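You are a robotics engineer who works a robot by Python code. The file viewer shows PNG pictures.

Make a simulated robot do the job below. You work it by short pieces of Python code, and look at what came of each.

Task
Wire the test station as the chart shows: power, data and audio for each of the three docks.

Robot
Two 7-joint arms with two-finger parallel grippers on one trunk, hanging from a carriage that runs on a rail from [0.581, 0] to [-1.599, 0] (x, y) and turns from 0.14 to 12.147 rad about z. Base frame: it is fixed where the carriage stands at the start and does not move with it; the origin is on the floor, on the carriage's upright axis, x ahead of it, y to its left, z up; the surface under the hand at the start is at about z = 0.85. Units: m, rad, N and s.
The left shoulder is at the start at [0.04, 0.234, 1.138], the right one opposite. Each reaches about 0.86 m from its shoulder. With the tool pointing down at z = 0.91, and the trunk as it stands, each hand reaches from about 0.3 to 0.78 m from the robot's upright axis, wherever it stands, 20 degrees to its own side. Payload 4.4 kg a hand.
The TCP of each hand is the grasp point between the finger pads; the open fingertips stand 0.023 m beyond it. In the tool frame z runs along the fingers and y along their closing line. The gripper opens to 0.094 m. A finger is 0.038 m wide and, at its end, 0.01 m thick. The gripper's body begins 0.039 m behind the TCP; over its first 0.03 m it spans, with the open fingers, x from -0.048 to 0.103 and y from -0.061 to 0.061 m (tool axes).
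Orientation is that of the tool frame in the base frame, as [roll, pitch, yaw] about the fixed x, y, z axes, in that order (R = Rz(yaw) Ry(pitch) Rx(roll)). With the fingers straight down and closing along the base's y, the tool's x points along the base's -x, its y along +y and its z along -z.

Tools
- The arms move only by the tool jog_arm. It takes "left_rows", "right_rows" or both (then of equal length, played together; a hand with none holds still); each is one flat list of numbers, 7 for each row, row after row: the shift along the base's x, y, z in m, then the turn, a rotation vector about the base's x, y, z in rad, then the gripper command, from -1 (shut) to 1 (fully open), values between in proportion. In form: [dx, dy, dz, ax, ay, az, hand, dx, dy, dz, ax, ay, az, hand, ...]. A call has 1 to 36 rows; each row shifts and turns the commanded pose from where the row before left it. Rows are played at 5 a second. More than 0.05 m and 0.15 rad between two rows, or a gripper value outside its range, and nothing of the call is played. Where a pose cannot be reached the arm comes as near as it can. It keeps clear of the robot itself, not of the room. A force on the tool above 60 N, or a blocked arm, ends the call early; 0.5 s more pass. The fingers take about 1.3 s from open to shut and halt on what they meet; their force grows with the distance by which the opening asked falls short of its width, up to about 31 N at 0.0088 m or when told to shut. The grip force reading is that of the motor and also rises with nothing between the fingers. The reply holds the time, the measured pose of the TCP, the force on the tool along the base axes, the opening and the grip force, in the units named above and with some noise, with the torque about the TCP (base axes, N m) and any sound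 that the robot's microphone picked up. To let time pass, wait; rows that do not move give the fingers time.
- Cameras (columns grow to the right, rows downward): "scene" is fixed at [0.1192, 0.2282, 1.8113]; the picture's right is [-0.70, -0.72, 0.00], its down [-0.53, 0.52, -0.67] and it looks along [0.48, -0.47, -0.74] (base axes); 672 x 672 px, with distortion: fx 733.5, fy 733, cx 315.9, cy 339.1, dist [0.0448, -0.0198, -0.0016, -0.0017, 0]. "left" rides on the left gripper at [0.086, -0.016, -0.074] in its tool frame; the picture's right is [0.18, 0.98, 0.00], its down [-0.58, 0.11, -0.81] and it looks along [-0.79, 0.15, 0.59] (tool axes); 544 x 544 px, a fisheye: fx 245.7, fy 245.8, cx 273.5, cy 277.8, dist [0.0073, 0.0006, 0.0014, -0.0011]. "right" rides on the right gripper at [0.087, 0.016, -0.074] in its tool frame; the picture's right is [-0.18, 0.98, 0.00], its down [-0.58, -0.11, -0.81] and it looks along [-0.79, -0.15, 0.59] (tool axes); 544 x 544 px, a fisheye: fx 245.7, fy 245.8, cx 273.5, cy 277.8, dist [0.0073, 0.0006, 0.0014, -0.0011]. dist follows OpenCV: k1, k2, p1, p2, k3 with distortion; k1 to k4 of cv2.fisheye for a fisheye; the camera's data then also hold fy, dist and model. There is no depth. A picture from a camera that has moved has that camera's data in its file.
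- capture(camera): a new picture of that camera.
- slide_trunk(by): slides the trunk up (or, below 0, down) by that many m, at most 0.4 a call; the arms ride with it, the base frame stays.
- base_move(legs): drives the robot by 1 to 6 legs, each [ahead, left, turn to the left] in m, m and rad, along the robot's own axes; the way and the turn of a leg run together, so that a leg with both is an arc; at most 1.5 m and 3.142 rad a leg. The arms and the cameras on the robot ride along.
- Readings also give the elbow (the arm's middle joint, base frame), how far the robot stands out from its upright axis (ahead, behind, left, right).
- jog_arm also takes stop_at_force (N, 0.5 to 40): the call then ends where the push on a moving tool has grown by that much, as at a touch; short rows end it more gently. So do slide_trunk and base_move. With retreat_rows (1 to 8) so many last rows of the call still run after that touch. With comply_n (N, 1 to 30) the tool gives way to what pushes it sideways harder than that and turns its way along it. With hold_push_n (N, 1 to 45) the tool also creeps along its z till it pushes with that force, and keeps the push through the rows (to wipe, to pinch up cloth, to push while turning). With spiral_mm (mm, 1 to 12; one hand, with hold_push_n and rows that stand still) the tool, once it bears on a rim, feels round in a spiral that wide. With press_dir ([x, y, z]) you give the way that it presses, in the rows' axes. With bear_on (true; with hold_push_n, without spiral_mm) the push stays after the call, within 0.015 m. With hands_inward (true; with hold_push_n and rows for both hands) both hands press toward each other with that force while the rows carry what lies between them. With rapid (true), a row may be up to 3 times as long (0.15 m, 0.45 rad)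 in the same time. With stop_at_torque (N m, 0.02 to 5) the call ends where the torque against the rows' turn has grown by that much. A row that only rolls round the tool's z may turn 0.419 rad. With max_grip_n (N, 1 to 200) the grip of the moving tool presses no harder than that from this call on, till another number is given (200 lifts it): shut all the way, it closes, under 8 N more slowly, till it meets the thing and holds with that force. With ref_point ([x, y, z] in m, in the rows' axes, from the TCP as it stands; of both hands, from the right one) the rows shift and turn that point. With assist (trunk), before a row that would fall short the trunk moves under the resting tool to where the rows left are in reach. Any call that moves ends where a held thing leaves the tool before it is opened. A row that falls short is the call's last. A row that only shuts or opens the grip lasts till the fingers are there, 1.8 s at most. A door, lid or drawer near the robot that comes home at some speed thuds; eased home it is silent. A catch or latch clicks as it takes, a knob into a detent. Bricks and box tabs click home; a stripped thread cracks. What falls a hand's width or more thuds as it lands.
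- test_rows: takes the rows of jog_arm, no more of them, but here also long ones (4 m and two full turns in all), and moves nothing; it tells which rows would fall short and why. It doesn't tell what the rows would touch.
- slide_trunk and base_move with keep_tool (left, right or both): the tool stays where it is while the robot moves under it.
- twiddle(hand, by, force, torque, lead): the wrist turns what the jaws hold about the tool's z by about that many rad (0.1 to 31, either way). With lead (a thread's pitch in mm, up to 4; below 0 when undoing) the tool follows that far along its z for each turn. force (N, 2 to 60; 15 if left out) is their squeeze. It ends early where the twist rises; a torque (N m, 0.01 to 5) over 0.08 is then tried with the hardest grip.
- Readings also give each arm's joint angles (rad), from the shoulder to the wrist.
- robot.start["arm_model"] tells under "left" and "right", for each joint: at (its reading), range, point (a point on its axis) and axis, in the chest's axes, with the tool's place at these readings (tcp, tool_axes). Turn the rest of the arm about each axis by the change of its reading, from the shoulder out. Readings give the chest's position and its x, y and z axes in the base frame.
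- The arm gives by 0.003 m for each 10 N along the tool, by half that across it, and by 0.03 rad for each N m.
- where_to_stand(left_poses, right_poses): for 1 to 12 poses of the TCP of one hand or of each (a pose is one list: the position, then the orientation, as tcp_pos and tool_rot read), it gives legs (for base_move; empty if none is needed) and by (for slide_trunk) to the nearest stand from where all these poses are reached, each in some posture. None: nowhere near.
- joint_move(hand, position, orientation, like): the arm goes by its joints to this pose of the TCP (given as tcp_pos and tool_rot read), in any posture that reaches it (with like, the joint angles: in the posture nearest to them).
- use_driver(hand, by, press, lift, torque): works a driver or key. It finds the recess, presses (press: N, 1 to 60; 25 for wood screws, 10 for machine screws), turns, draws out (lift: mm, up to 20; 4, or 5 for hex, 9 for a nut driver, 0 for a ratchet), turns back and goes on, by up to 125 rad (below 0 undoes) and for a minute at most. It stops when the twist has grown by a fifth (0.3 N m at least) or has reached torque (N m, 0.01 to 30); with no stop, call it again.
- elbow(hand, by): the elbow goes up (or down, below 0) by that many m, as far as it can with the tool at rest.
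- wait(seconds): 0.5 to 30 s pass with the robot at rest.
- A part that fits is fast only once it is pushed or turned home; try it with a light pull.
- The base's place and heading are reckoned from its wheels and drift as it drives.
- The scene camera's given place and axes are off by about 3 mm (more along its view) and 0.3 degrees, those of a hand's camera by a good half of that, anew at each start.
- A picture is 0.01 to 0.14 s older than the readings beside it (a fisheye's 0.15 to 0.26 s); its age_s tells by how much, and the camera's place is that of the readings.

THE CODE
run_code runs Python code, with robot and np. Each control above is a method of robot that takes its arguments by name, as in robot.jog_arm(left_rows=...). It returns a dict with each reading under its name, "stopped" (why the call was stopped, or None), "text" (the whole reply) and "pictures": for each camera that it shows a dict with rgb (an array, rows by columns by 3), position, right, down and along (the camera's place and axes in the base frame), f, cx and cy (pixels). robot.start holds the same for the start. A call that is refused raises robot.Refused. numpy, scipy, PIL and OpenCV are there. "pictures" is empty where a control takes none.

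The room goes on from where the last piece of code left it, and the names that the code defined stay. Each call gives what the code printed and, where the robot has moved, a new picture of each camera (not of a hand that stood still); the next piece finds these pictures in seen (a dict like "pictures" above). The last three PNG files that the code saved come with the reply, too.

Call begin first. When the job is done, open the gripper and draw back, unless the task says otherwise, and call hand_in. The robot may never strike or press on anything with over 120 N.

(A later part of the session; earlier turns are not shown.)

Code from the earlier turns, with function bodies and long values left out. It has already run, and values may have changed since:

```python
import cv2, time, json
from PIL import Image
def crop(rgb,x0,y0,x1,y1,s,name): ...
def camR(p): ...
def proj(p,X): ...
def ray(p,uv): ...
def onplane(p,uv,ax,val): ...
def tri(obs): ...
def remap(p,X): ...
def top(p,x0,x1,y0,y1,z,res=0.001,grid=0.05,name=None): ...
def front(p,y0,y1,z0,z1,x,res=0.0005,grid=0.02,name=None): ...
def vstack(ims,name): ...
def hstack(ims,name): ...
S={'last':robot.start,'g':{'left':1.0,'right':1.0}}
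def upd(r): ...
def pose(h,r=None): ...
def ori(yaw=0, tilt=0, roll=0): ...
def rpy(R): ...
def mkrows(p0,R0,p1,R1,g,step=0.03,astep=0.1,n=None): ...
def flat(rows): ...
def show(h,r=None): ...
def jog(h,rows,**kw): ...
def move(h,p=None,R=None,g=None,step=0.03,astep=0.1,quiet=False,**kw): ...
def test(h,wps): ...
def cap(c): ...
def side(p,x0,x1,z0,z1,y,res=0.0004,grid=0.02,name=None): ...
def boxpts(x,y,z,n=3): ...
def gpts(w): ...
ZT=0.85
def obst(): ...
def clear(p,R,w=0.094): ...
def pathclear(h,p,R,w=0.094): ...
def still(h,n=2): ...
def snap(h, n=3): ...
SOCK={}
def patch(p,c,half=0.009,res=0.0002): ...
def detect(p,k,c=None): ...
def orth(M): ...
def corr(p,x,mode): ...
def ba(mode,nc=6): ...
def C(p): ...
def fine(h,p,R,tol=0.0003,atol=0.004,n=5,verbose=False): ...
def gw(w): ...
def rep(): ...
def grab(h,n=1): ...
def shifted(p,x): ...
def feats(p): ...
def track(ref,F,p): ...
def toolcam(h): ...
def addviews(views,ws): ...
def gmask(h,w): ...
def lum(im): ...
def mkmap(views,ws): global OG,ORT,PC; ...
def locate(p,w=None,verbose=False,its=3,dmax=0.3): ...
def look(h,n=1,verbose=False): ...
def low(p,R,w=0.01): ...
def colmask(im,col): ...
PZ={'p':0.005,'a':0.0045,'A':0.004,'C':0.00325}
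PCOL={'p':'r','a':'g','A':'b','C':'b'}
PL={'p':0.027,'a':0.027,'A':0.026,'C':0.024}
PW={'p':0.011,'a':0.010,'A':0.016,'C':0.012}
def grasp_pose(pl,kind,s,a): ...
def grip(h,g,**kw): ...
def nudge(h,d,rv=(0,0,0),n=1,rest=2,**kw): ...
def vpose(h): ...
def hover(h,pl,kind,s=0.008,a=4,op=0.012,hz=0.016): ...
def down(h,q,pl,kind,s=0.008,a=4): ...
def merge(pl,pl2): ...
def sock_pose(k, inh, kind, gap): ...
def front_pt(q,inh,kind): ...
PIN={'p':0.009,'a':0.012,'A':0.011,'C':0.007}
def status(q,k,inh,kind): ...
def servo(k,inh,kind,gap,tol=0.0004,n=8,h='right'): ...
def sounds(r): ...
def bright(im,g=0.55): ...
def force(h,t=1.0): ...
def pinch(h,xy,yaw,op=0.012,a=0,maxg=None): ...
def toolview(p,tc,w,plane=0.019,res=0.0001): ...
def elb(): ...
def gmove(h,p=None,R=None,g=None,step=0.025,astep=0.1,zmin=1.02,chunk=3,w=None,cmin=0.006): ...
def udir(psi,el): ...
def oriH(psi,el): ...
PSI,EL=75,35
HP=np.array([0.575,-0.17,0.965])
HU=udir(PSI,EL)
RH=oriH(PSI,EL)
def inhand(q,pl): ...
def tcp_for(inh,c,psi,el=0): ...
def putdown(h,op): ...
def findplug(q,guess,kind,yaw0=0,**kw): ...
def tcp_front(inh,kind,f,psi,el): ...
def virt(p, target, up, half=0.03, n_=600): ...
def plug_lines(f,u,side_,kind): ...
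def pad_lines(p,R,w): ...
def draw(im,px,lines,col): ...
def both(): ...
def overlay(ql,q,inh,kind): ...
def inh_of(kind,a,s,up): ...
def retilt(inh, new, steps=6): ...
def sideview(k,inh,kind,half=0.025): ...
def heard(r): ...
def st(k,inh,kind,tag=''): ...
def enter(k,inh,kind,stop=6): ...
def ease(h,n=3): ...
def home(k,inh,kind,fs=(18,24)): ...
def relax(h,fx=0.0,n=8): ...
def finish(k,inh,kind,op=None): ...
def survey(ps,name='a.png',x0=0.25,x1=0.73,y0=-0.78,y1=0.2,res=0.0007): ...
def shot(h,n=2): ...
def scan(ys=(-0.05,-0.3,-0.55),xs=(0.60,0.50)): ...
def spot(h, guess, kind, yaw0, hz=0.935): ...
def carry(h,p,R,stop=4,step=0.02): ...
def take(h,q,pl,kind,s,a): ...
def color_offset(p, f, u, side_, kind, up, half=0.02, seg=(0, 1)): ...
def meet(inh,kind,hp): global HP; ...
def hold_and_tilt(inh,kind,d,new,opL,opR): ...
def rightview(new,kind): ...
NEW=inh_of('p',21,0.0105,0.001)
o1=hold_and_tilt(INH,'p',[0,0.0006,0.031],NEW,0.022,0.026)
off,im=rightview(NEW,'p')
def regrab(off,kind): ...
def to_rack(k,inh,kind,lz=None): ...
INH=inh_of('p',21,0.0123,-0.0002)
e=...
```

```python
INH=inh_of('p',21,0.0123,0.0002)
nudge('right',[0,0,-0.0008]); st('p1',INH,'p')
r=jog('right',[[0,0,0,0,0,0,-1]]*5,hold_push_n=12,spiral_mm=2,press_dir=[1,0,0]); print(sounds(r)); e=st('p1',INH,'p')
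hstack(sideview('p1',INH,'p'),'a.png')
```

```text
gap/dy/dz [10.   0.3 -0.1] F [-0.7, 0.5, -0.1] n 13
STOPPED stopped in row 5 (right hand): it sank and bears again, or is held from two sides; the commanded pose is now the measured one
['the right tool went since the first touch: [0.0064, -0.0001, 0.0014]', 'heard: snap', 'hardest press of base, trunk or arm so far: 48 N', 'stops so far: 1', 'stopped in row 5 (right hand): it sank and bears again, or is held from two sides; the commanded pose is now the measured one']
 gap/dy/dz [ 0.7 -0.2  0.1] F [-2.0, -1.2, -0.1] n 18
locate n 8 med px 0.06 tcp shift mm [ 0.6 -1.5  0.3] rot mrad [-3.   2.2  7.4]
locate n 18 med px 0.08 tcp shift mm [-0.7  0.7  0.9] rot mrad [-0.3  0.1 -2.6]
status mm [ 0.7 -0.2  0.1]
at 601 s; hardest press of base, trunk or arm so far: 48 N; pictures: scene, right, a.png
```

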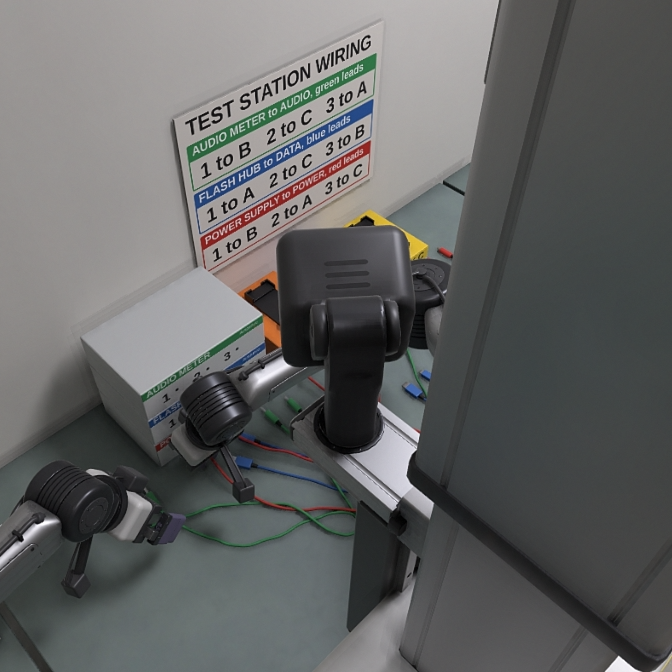

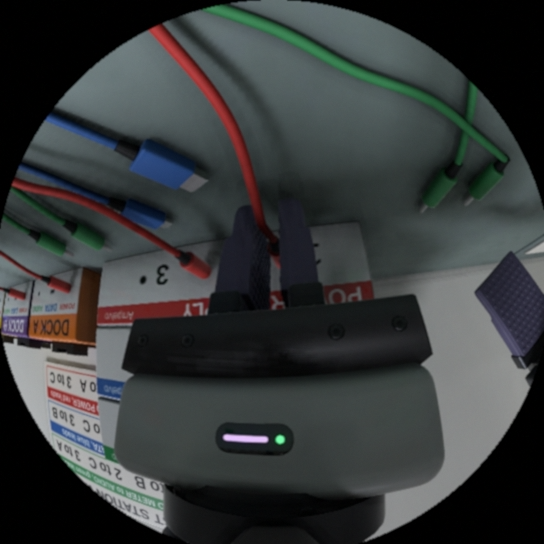

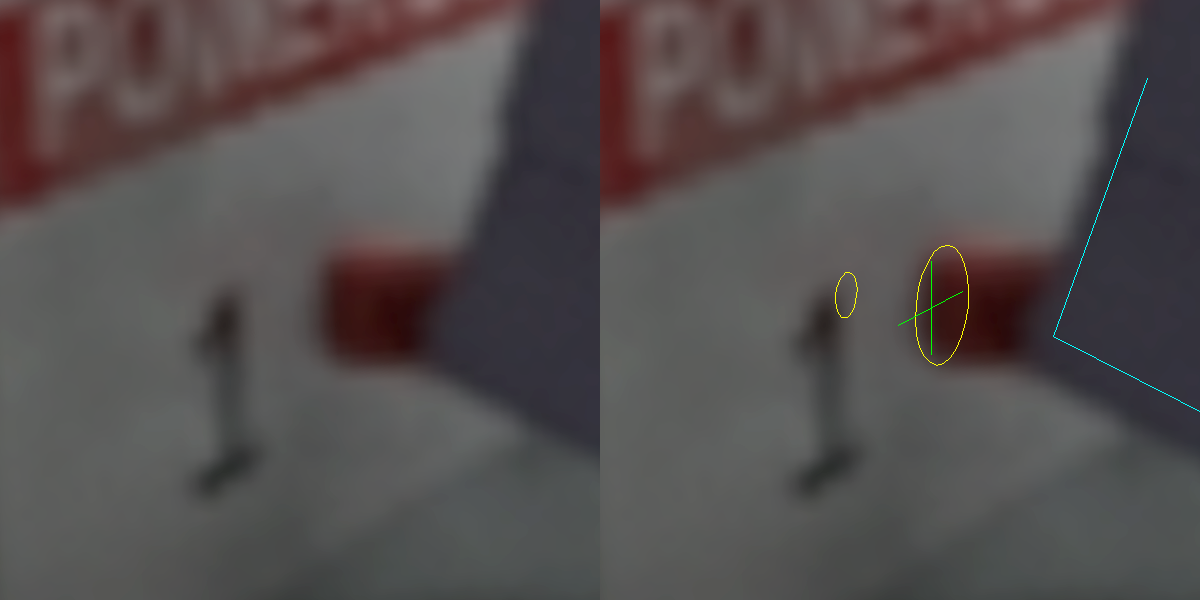

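```python
def confirm(k,inh,kind,f_=15):
    r=jog('right',[[0,0,0,0,0,0,-1]]*8,hold_push_n=f_,press_dir=[1,0,0]); print(heard(r)); return st(k,inh,kind,'confirm')
confirm('p1',INH,'p'); finish('p1',INH,'p')
gmove('left',[0.56,0.20,1.06],ori(-40,10))
SV=scan(ys=(-0.02,-0.25,-0.5),xs=(0.62,0.51)); survey(SV,x0=0.3,y0=-0.76,y1=0.14,res=0.00065); elb()
```

```text
[]
confirm gap/dy/dz [-0.2 -0.  -0.3] F [-14.5, -2.6, 3.2] n 20
unloaded gap/dy/dz [-0.2 -0.1 -0.2] F [-0.8, 1.3, 0.1] n 20
pulled gap/dy/dz [-0.2 -0.1 -0.2] F [2.9, 0.6, 0.1] n 20
[]
['pA', 'p2', 'pB', 'p1']
elbows [0.4297, 0.5261, 1.194] [0.238, -0.6081, 1.1382]
at 633 s; hardest press of base, trunk or arm so far: 48 N; pictures: scene, right, left, a.png
```

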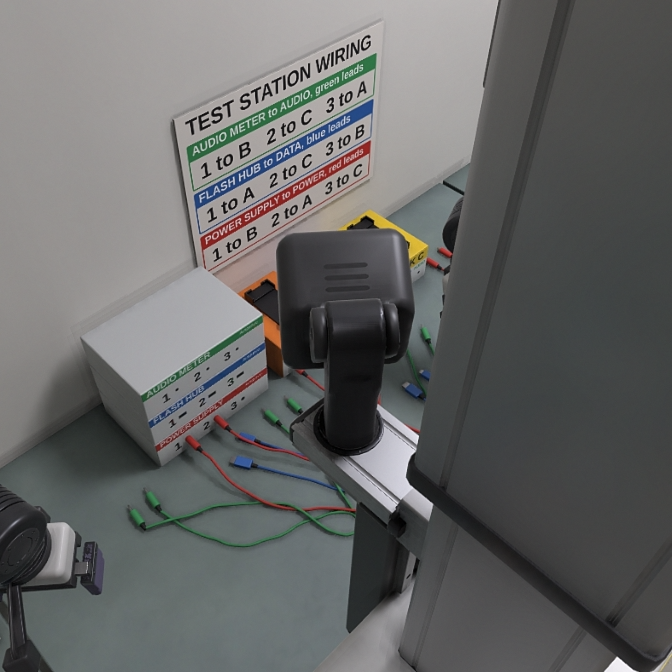

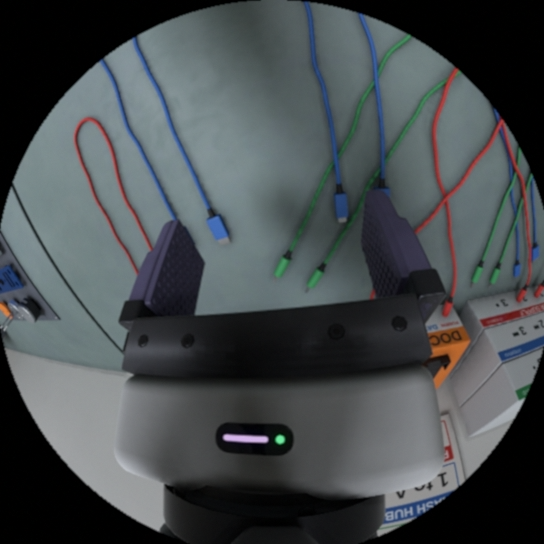

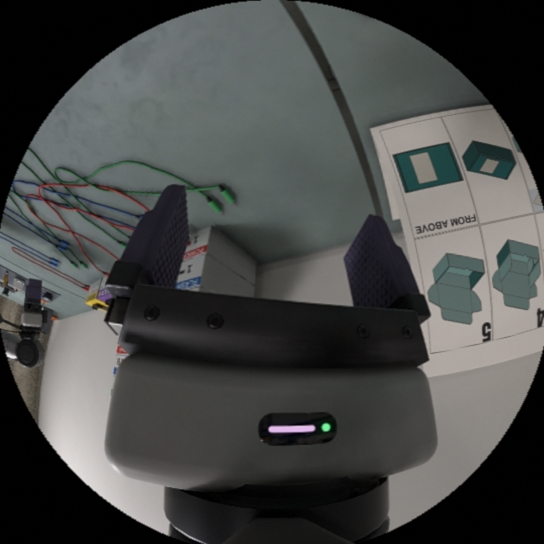

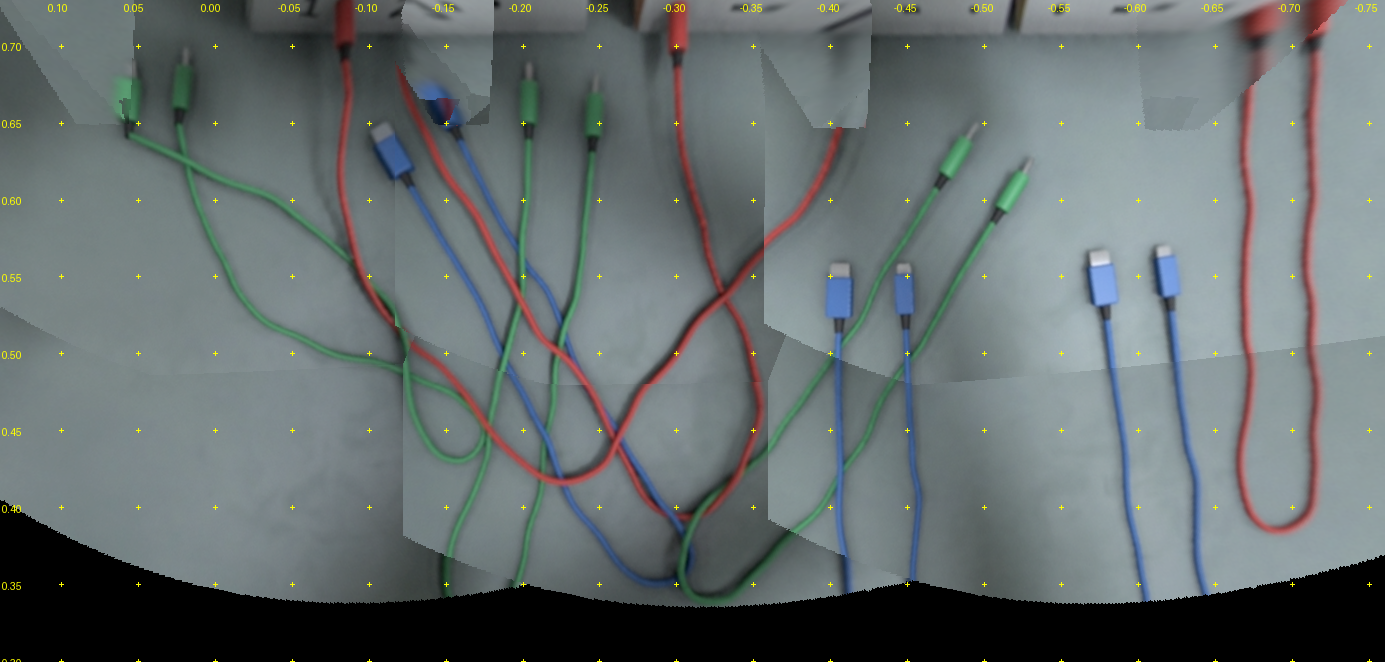

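```python
def pick(guess,kind,yaw0,s=0.009,a=4,op=0.011,hz=0.935):
    pl,im=spot('right',guess,kind,yaw0,hz)
    assert pl is not None and abs(pl['W']-PW[kind])<0.005 and abs(pl['L']-PL[kind]-0.003)<0.005,pl
    print('clear at grasp',clear(*grasp_pose(pl,kind,s,a),PW[kind]+op))
    q,pl2,im2=hover('right',pl,kind,s,a,op); print(pl2,q.get('n')); hstack([im,im2],'b.png')
    if pl2 is not None and abs(pl2['W']-PW[kind])<0.003 and np.linalg.norm(pl2['c']-pl['c'])<0.004: pl=merge(pl,pl2)
    inh=take('right',q,pl,kind,s,a); w=S['last']['right_width']; assert abs(w-(PW[kind]-0.001))<0.0018,w
    return inh
def lay(inh,kind,xy,yaw,via=()):
    for c,y in via: carry('right',*tcp_for(inh,c,y))
    carry('right',*tcp_for(inh,[xy[0],xy[1],ZT+0.03],yaw)); move('right',*tcp_for(inh,[xy[0],xy[1],ZT+PZ[kind]+0.007],yaw),step=0.006,quiet=True)
    putdown('right',PW[kind]+0.008); nudge('right',[0,0,0.04],n=4)
PZ['a']=0.005; PW['a']=0.0105; PL['a']=0.026
gmove('left',[0.52,0.33,1.12],ori(-30,10),step=0.04)
INH=pick((0.655,-0.245),'a',0,s=0.007,a=5)
nudge('right',[-0.01,0,0.04],n=4)
lay(INH,'a',(0.44,-0.02),100,via=[([0.58,-0.18,0.91],45),([0.48,-0.08,0.90],90)]); elb()
```

```text
{'c': array([ 0.6513, -0.2431,  0.855 ]), 'yaw': -1.4, 'L': 0.0282, 'W': 0.0106} n 75
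clear at grasp [(0.0, 'finger', 'table'), (0.0285, 'box', 'rack'), (0.0302, 'box', 'dock')]
{'c': array([ 0.6509, -0.2428,  0.855 ]), 'yaw': -3.2, 'L': 0.0278, 'W': 0.0107} 65
STOPPED stopped in row 7 (right hand): the force on the tool changed by as much as was asked; the commanded pose now lies on the row's line, as far along as the tool got
down: tcp err mm [ 0.3 -0.1 -0.2] n 55 F [0.1, 0.0, 0.3]
right p [0.6379, -0.244, 0.8751] rot [3.138, 0.08, 3.113] F [-0.4, 0.7, 0.5] w 0.0098 gf 30.9 stop None
in hand c mm [-12.4   0.   20.4] tilt 4.8 lowest 0.8500
carried; F [ 1.3 -0.3 -0.7] w 0.0097
carried; F [ 0.3 -0.2  0.5] w 0.0098
elbow raised [0.5478, -0.3569, 1.0692]
carried; F [ 0.1 -0.9  0.6] w 0.0098
STOPPED stopped in row 10 (right hand): the force on the tool changed by as much as was asked; the commanded pose now lies on the row's line, as far along as the tool got
elbows [0.3063, 0.5922, 1.1815] [0.5487, -0.3576, 1.0794]
at 673 s; hardest press of base, trunk or arm so far: 48 N; pictures: scene, right, left, b.png
```

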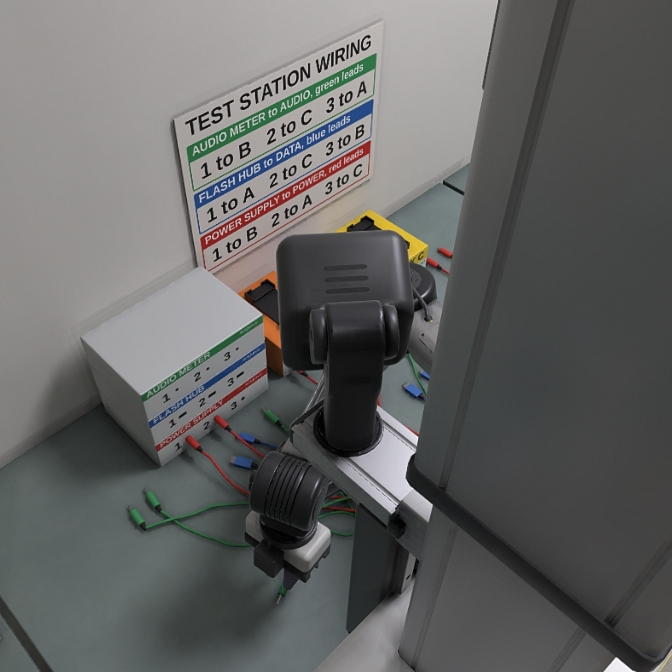

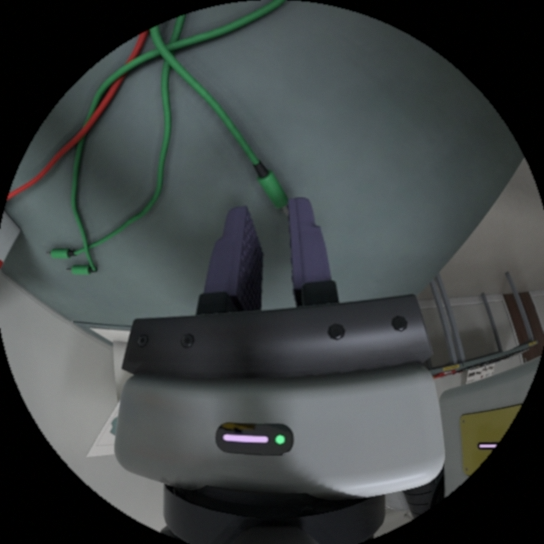

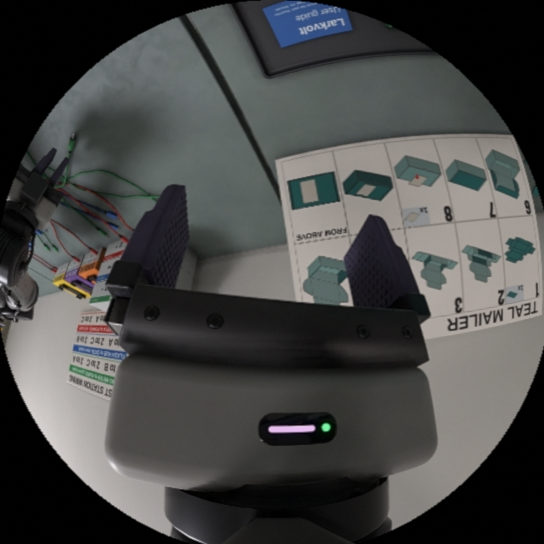

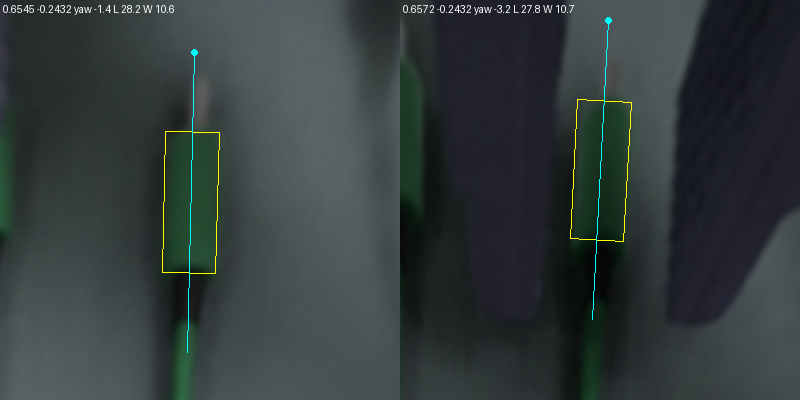

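```python
gmove('right',[0.52,-0.12,0.97],ori(40,0),g=gw(0.06))
INH=pick((0.662,-0.202),'a',0,s=0.007,a=5)
nudge('right',[-0.01,0,0.04],n=4)
lay(INH,'a',(0.478,0.03),100,via=[([0.58,-0.14,0.91],45),([0.50,-0.04,0.90],90)]); elb()
gmove('right',[0.52,-0.08,0.97],ori(40,0),g=gw(0.094))
gmove('right',[0.635,-0.14,0.925],ori(10,0)); q=look('right',2,True)
a=top(q,0.55,0.71,-0.23,-0.06,0.853,res=0.00025,grid=0.02)
gmove('right',[0.635,-0.19,0.925],ori(10,0)); q2=look('right',2,True)
hstack([a,top(q2,0.55,0.71,-0.23,-0.06,0.853,res=0.00025,grid=0.02)],'a.png')
```

```text
{'c': array([ 0.6594, -0.2015,  0.855 ]), 'yaw': 0.0, 'L': 0.0282, 'W': 0.0106} n 69
clear at grasp [(0.0, 'finger', 'table'), (0.0214, 'box', 'rack'), (0.027, 'wrist', 'rack')]
{'c': array([ 0.6586, -0.201 ,  0.855 ]), 'yaw': 0.0, 'L': 0.027, 'W': 0.011} 48
STOPPED stopped in row 9 (right hand): the force on the tool changed by as much as was asked; the commanded pose now lies on the row's line, as far along as the tool got
down: tcp err mm [ 1.8  2.2 -0.1] n 46 F [-0.1, 0.7, -0.2]
right p [0.6467, -0.1988, 0.8746] rot [-3.14, 0.086, -3.14] F [0.3, -0.5, 0.9] w 0.0099 gf 30.9 stop None
in hand c mm [-11.3   0.   20.5] tilt 5.1 lowest 0.8500
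carried; F [ 0.6  0.6 -0.4] w 0.0099
carried; F [-0.2  0.1 -0.1] w 0.0099
carried; F [0.1 0.4 0.3] w 0.0099
STOPPED stopped in row 7 (right hand): the force on the tool changed by as much as was asked; the commanded pose now lies on the row's line, as far along as the tool got
elbows [0.3052, 0.5926, 1.184] [0.5615, -0.3136, 1.0835]
locate n 35 med px 0.07 tcp shift mm [-1.4  0.1  1.3] rot mrad [ 0.7 -3.5  0.3]
locate n 38 med px 0.11 tcp shift mm [0.8 0.8 0.4] rot mrad [-1.4  0.  -1.4]
at 721 s; hardest press of base, trunk or arm so far: 48 N; pictures: scene, right, b.png, a.png
```

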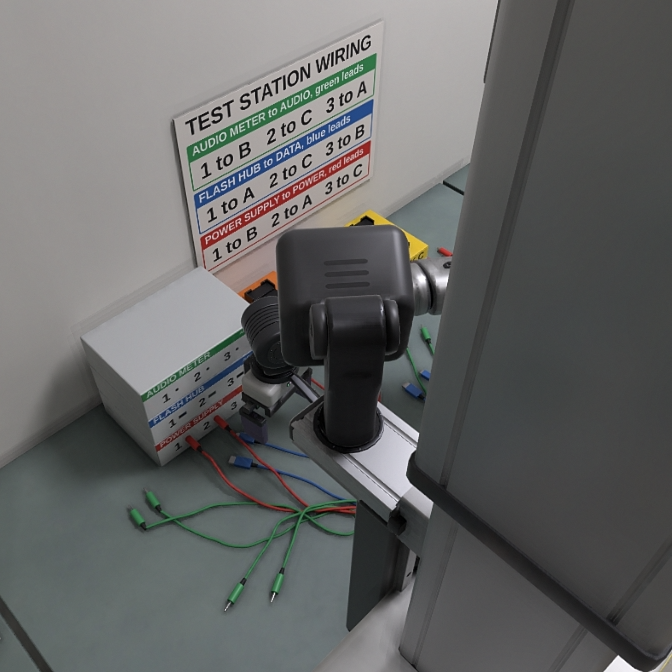

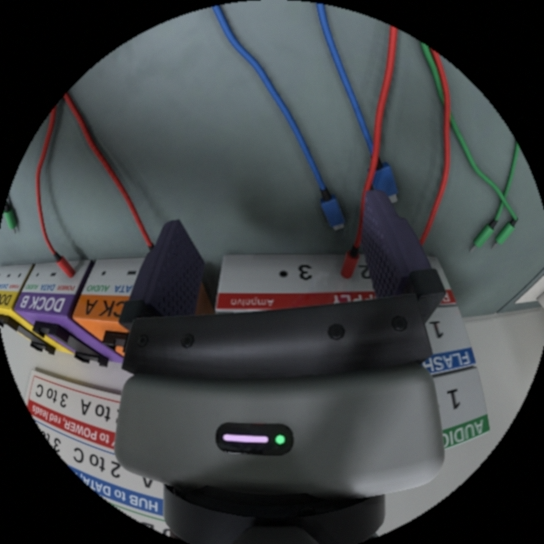

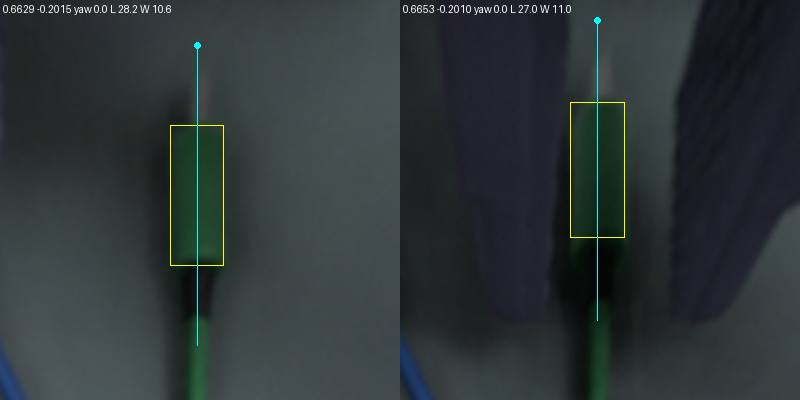

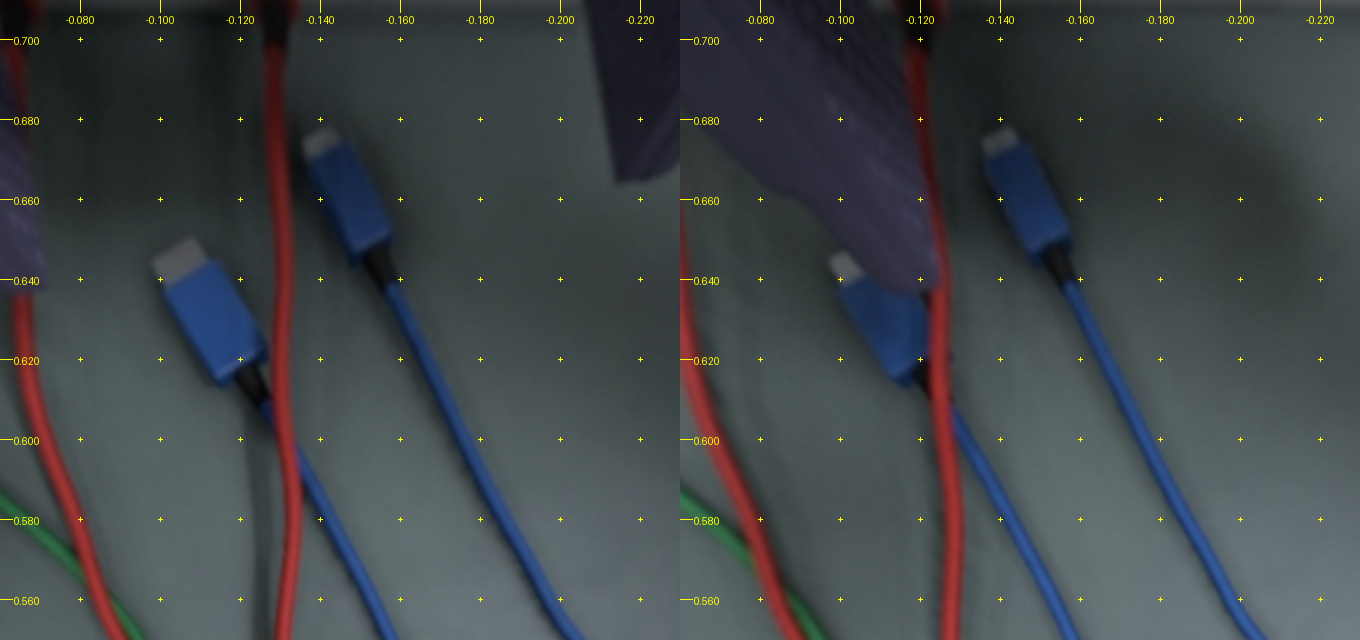

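```python
pl,im=findplug(q2,(0.658,-0.147),'C',23); print(pl)
plA,im2=findplug(q,(0.628,-0.113),'A',28); print(plA); hstack([im,im2],'b.png')
def slide_pick(pl,kind,s,a,op,back):
    u=udir(pl['yaw'],0); p,R=grasp_pose(pl,kind,s,a); p1=p-u*back
    gmove('right',p1+[0,0,0.035],R,g=gw(op)); still('right',3); q=look('right',2); e=p1-q['tcp']
    nudge('right',[e[0],e[1],0]); 
    r=jog('right',[[0,0,-0.002,0,0,0,S['g']['right']]]*20,stop_at_force=2.0); q=look('right'); print('touch',np.round((q['tcp']-p1)*1000,1))
    assert low(q['tcp'],q['R'])<ZT+0.0015
    nudge('right',[0,0,0.0015]); q=look('right'); e=p-q['tcp']; e[2]=0
    r=nudge('right',e,n=10,rest=1,stop_at_force=4); q=look('right',2); print('slid',np.round((q['tcp']-p)*1000,1)); return q
def close_here(pl,kind):
    jog('right',[[0,0,-0.001,0,0,0,S['g']['right']]]*5,stop_at_force=2.0); grip('right',-1); qg=look('right',2); show('right')
    lo=low(qg['tcp'],qg['R']); pl=dict(pl); pl['c']=pl['c'].copy(); pl['c'][2]=lo+PZ[kind]+0.0002
    inh=inhand(qg,pl); print('in hand c mm',np.round(inh['c']*1000,1),'tilt %.1f'%np.degrees(np.arctan2(inh['u'][2],-inh['u'][0])),'lowest %.4f'%lo); return inh
q=slide_pick(pl,'C',0.011,1,0.019,0.025)
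bright(Image.fromarray(q['rgb'][140:320,180:380][::-1,::-1]).resize((700,630),Image.LANCZOS)).save('a.png')
```

```text
{'c': array([ 0.6579, -0.148 ,  0.8532]), 'yaw': 26.6, 'L': 0.0281, 'W': 0.0136}
{'c': array([ 0.6267, -0.1156,  0.854 ]), 'yaw': 31.0, 'L': 0.0292, 'W': 0.0177}
STOPPED stopped in row 19 (right hand): the force on the tool changed by as much as was asked; the commanded pose now lies on the row's line, as far along as the tool got
touch [ 1.6  0.5 -0.4]
slid [-0.6  0.   1.2]
at 733 s; hardest press of base, trunk or arm so far: 48 N; pictures: scene, right, b.png, a.png
```

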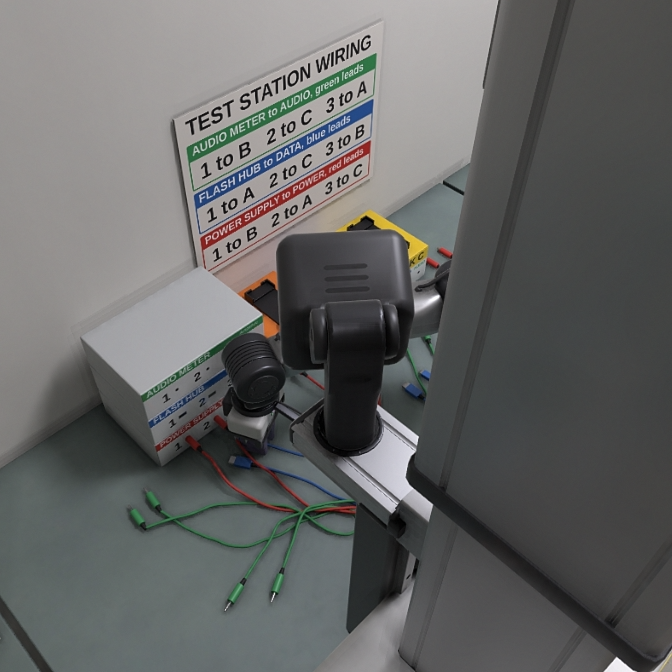

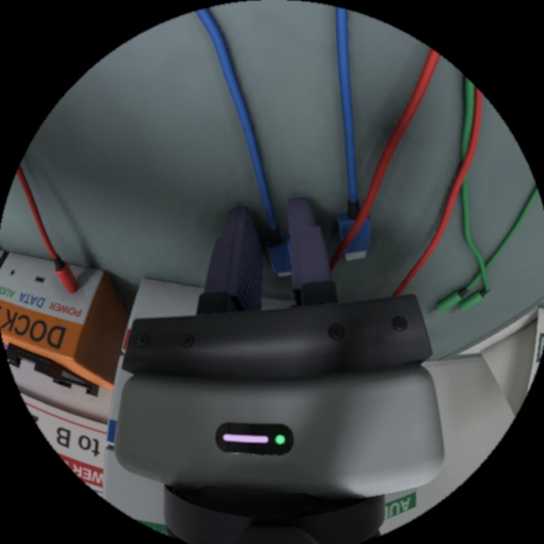

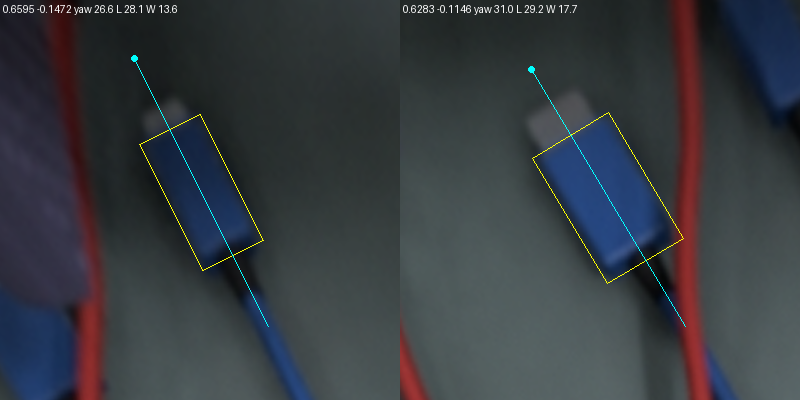

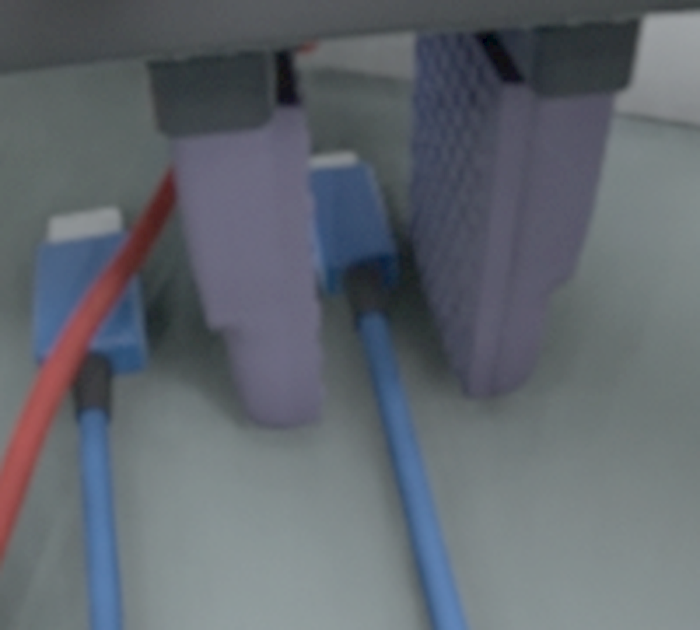

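```python
INH=close_here(pl,'C')
nudge('right',[-0.008,-0.012,0.004],n=3,rest=0); nudge('right',[0,-0.01,0.035],n=4)
lay(INH,'C',(0.652,-0.34),-10,via=[([0.64,-0.26,0.90],0)])
gmove('right',[0.62,-0.36,0.97],ori(0,0),g=gw(0.06))
print(test('right',[([0.62,-0.66,0.99],ori(0,0)),([0.70,-0.70,0.97],ori(-10,5))]))
gmove('right',[0.63,-0.66,0.98],ori(0,0),g=gw(0.094),step=0.04); gmove('right',[0.69,-0.70,0.975],ori(0,0)); elb(); print(S['last']['right_joint angles'])
q=look('right',2,True); top(q,0.62,0.78,-0.77,-0.60,0.855,res=0.00025,grid=0.02,name='a.png')
plR3=[findplug(q,g_,'p',0)[0] for g_ in [(0.717,-0.67),(0.717,-0.712)]]; print(plR3)
```

```text
STOPPED stopped in row 4 (right hand): the force on the tool changed by as much as was asked; the commanded pose now lies on the row's line, as far along as the tool got
right p [0.6419, -0.1575, 0.8738] rot [-3.141, 0.016, -2.679] F [-0.9, -0.4, 0.2] w 0.011 gf 30.7 stop None
in hand c mm [-18.4   0.   20.3] tilt 1.1 lowest 0.8495
carried; F [0.  0.1 0.5] w 0.011
carried; F [-0.4 -0.4  0.2] w 0.011
STOPPED stopped in row 8 (right hand): the force on the tool changed by as much as was asked; the commanded pose now lies on the row's line, as far along as the tool got
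every row is in reach
elbows [0.3091, 0.5921, 1.1783] [0.4005, -0.5508, 1.1188]
[1.405, 1.084, -1.236, 0.723, 1.375, -1.635, -0.377]
locate n 33 med px 0.07 tcp shift mm [0.4 1.8 1.2] rot mrad [ 0.3 -4.9  2.1]
[{'c': array([ 0.7179, -0.6702,  0.855 ]), 'yaw': 0.0, 'L': 0.0298, 'W': 0.0112}, {'c': array([ 0.7181, -0.7124,  0.855 ]), 'yaw': 0.0, 'L': 0.0298, 'W': 0.0112}]
at 761 s; hardest press of base, trunk or arm so far: 48 N; pictures: scene, right, a.png
```

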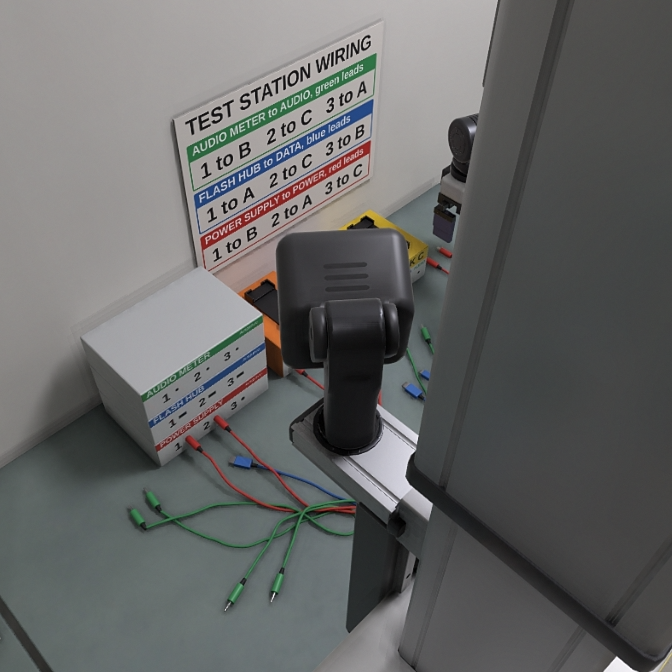

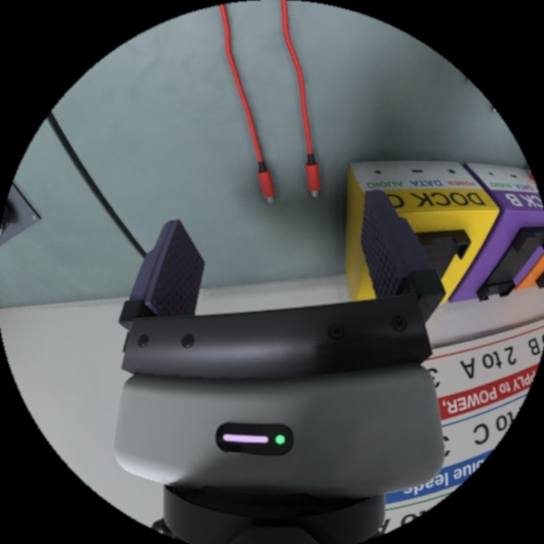

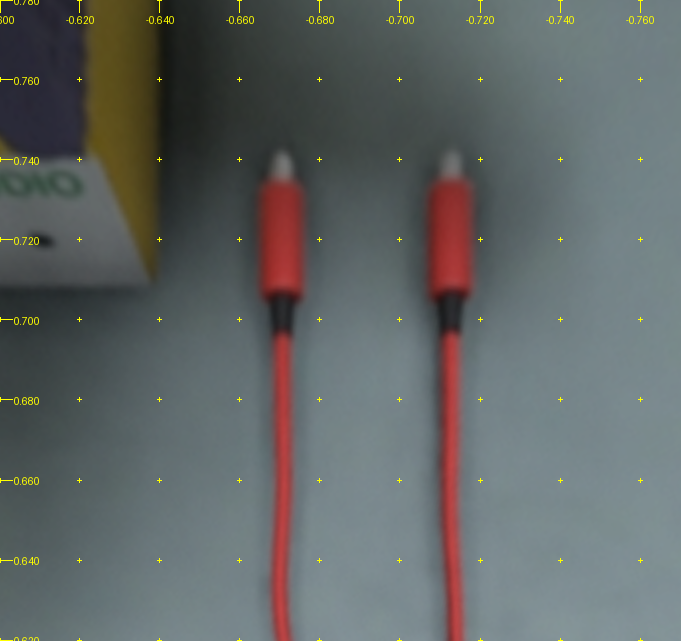

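```python
gmove('right',[0.56,-0.68,0.98],ori(0,0),step=0.04); gmove('right',[0.44,-0.69,0.95],ori(0,-5),step=0.04); elb()
q=shot('right'); top(q,0.34,0.50,-0.78,-0.60,0.852,res=0.0003,grid=0.02,name='a.png')
print(test('right',[([0.385,-0.69,0.92],ori(-90,0)),([0.385,-0.69,0.873],ori(-90,0)),([0.32,-0.69,0.88],ori(-90,0))]))
print(test('right',[([0.385,-0.69,0.92],ori(90,0)),([0.385,-0.69,0.873],ori(90,0)),([0.32,-0.69,0.88],ori(90,0))])); print(S['last']['right_joint angles'])
```

```text
elbows [0.3104, 0.5914, 1.1761] [0.1435, -0.604, 1.1719]
every row is in reach
every row is in reach
[1.119, 1.827, -1.332, 1.637, 1.655, -1.452, -0.182]
at 767 s; hardest press of base, trunk or arm so far: 48 N; pictures: scene, right, a.png
```

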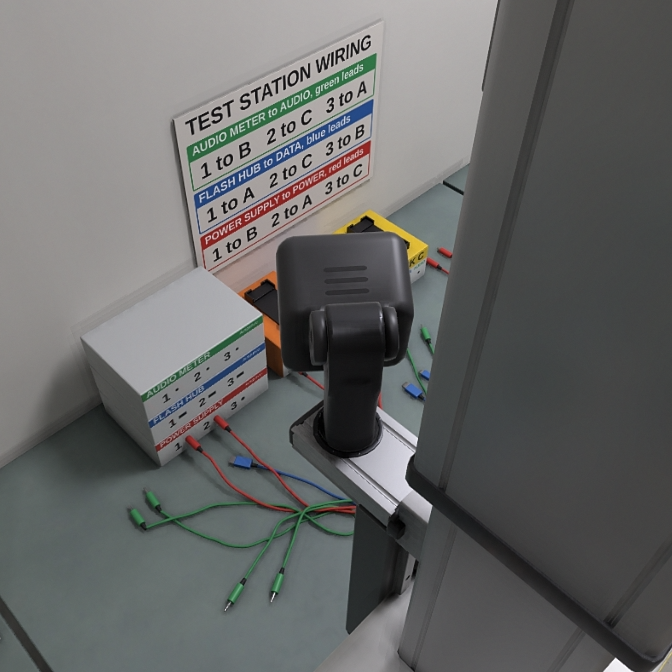

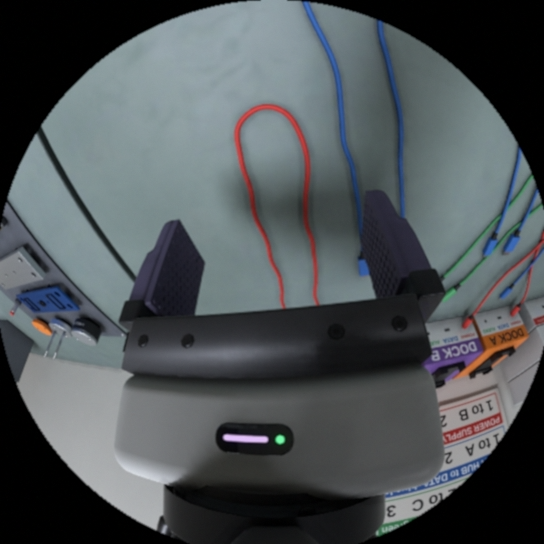

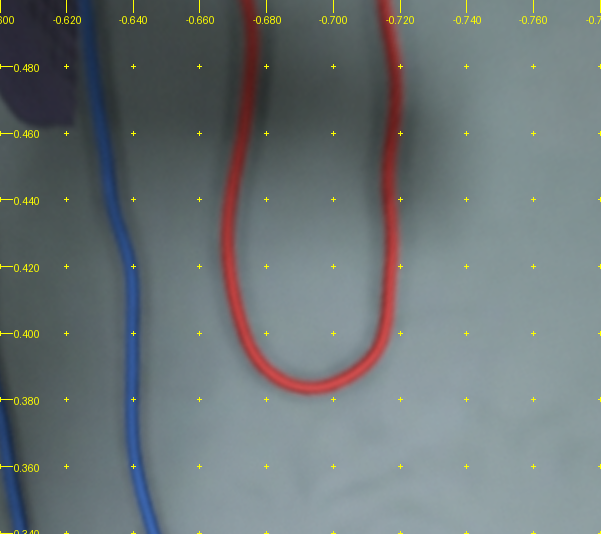

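```python
gmove('right',[0.425,-0.693,0.892],ori(0,0),g=gw(0.002)); still('right',6)
p0,_=pose('right'); nudge('right',[0.425-p0[0],-0.693-p0[1],-0.01],n=2)
r=jog('right',[[0,0,-0.001,0,0,0,S['g']['right']]]*14,stop_at_force=2.0); show('right')
nudge('right',[0,0,0.0008])
r=nudge('right',[-0.08,0,0],n=16,rest=0,stop_at_force=10); show('right'); elb()
nudge('right',[0.006,0,0.002],n=1,rest=0); nudge('right',[0,0,0.05],n=4)
gmove('right',[0.56,-0.68,0.97],ori(0,0),g=gw(0.094),step=0.04); gmove('right',[0.66,-0.70,0.95],ori(0,0))
q=look('right',2,True); top(q,0.56,0.74,-0.77,-0.60,0.855,res=0.0003,grid=0.02,name='a.png')
```

```text
STOPPED stopped in row 11 (right hand): the force on the tool changed by as much as was asked; the commanded pose now lies on the row's line, as far along as the tool got
right p [0.4254, -0.6917, 0.8736] rot [-3.139, 0.005, 3.141] F [0.9, 1.1, 0.8] w 0.0019 gf 0.2 stop stopped in row 11 (right hand): the force on the tool changed by as much as was asked; the commanded pose now lies on the row's line, as far along as the tool got
right p [0.345, -0.691, 0.8735] rot [-3.141, 0.007, -3.142] F [0.1, 0.5, 0.2] w 0.0019 gf 0.0 stop None
elbows [0.3103, 0.5915, 1.1767] [0.0798, -0.5873, 1.2025]
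locate n 39 med px 0.05 tcp shift mm [0.2 0.9 0.7] rot mrad [ 0.2 -5.1  1.7]
at 785 s; hardest press of base, trunk or arm so far: 48 N; pictures: scene, right, a.png
```

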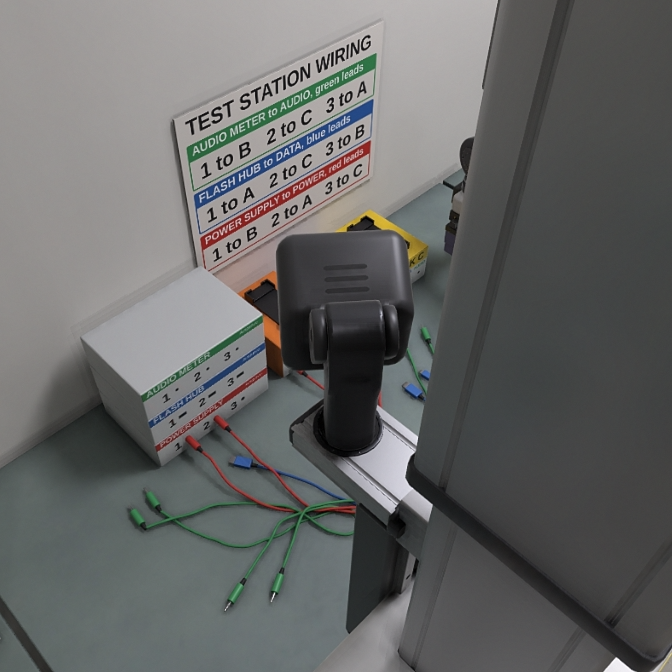

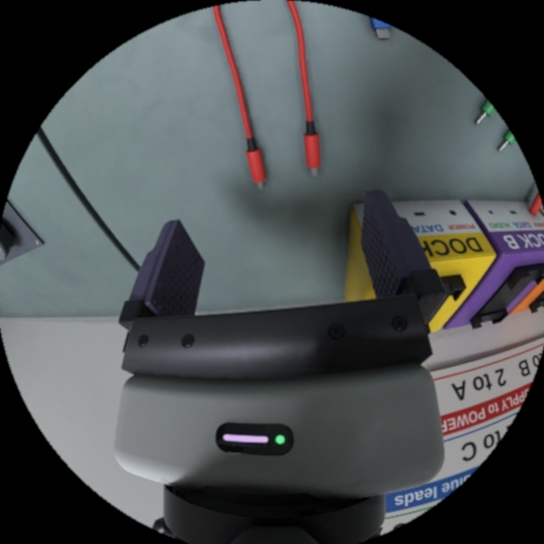

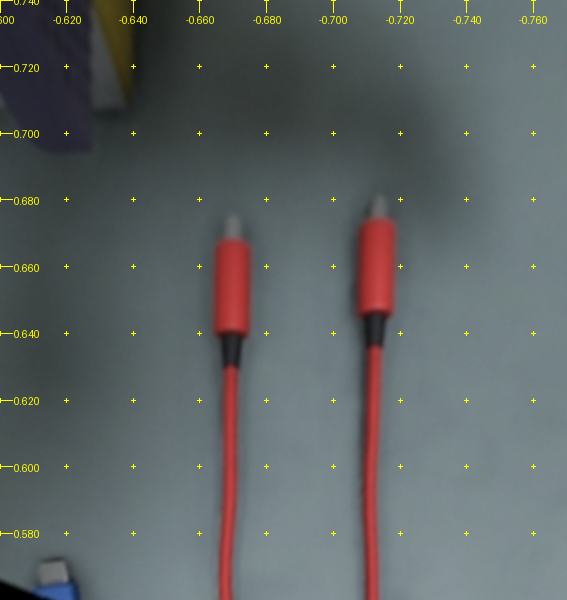

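```python
pl,im=findplug(q,(0.654,-0.67),'p',0); print(pl,clear(*grasp_pose(pl,'p',0.010,2),0.022))
gmove('right',[0.635,-0.675,0.93],ori(0,2),g=gw(0.022))
q,pl2,im2=hover('right',pl,'p',0.010,2,0.011); print(pl2); pl=merge(pl,pl2)
INH=take('right',q,pl,'p',0.010,2); assert abs(S['last']['right_width']-0.0098)<0.001
nudge('right',[-0.02,0,0.06],n=5)
hp=[0.575,-0.20,0.965]
carry('right',*tcp_front(INH,'p',[0.55,-0.58,1.0],30,15)); carry('right',*tcp_front(INH,'p',[0.54,-0.36,0.99],60,25)); carry('right',*tcp_front(INH,'p',hp,PSI,EL)); elb()
hstack(meet(INH,'p',hp),'a.png')
```

```text
{'c': array([ 0.6518, -0.6695,  0.855 ]), 'yaw': -1.0, 'L': 0.0291, 'W': 0.011} [(0.0, 'finger', 'table'), (0.0277, 'box', 'dock'), (0.0439, 'box', 'cradle')]
{'c': array([ 0.651 , -0.6696,  0.855 ]), 'yaw': 0.0, 'L': 0.0302, 'W': 0.0114}
STOPPED stopped in row 7 (right hand): the force on the tool changed by as much as was asked; the commanded pose now lies on the row's line, as far along as the tool got
down: tcp err mm [0.2 0.5 0.4] n 26 F [0.4, 0.3, 0.2]
right p [0.6351, -0.6692, 0.8735] rot [3.138, 0.034, 3.125] F [-0.5, 0.8, 0.0] w 0.0094 gf 31.5 stop None
in hand c mm [-15.9   0.   19.2] tilt 2.3 lowest 0.8503
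carried; F [-0.3 -0.6  0. ] w 0.0094
carried; F [0.2 0.2 0.4] w 0.0094
carried; F [-0.6  0.4  0.3] w 0.0094
elbows [0.3116, 0.5929, 1.1707] [0.3327, -0.5816, 1.0806]
elbows [0.5611, 0.2882, 1.0599] [0.3294, -0.5816, 1.0816]
plug front in left tool mm [ 0.8 -1.8 50.4] axis [-0.006 -0.006 -1.   ]
at 833 s; hardest press of base, trunk or arm so far: 48 N; pictures: scene, right, left, a.png
```

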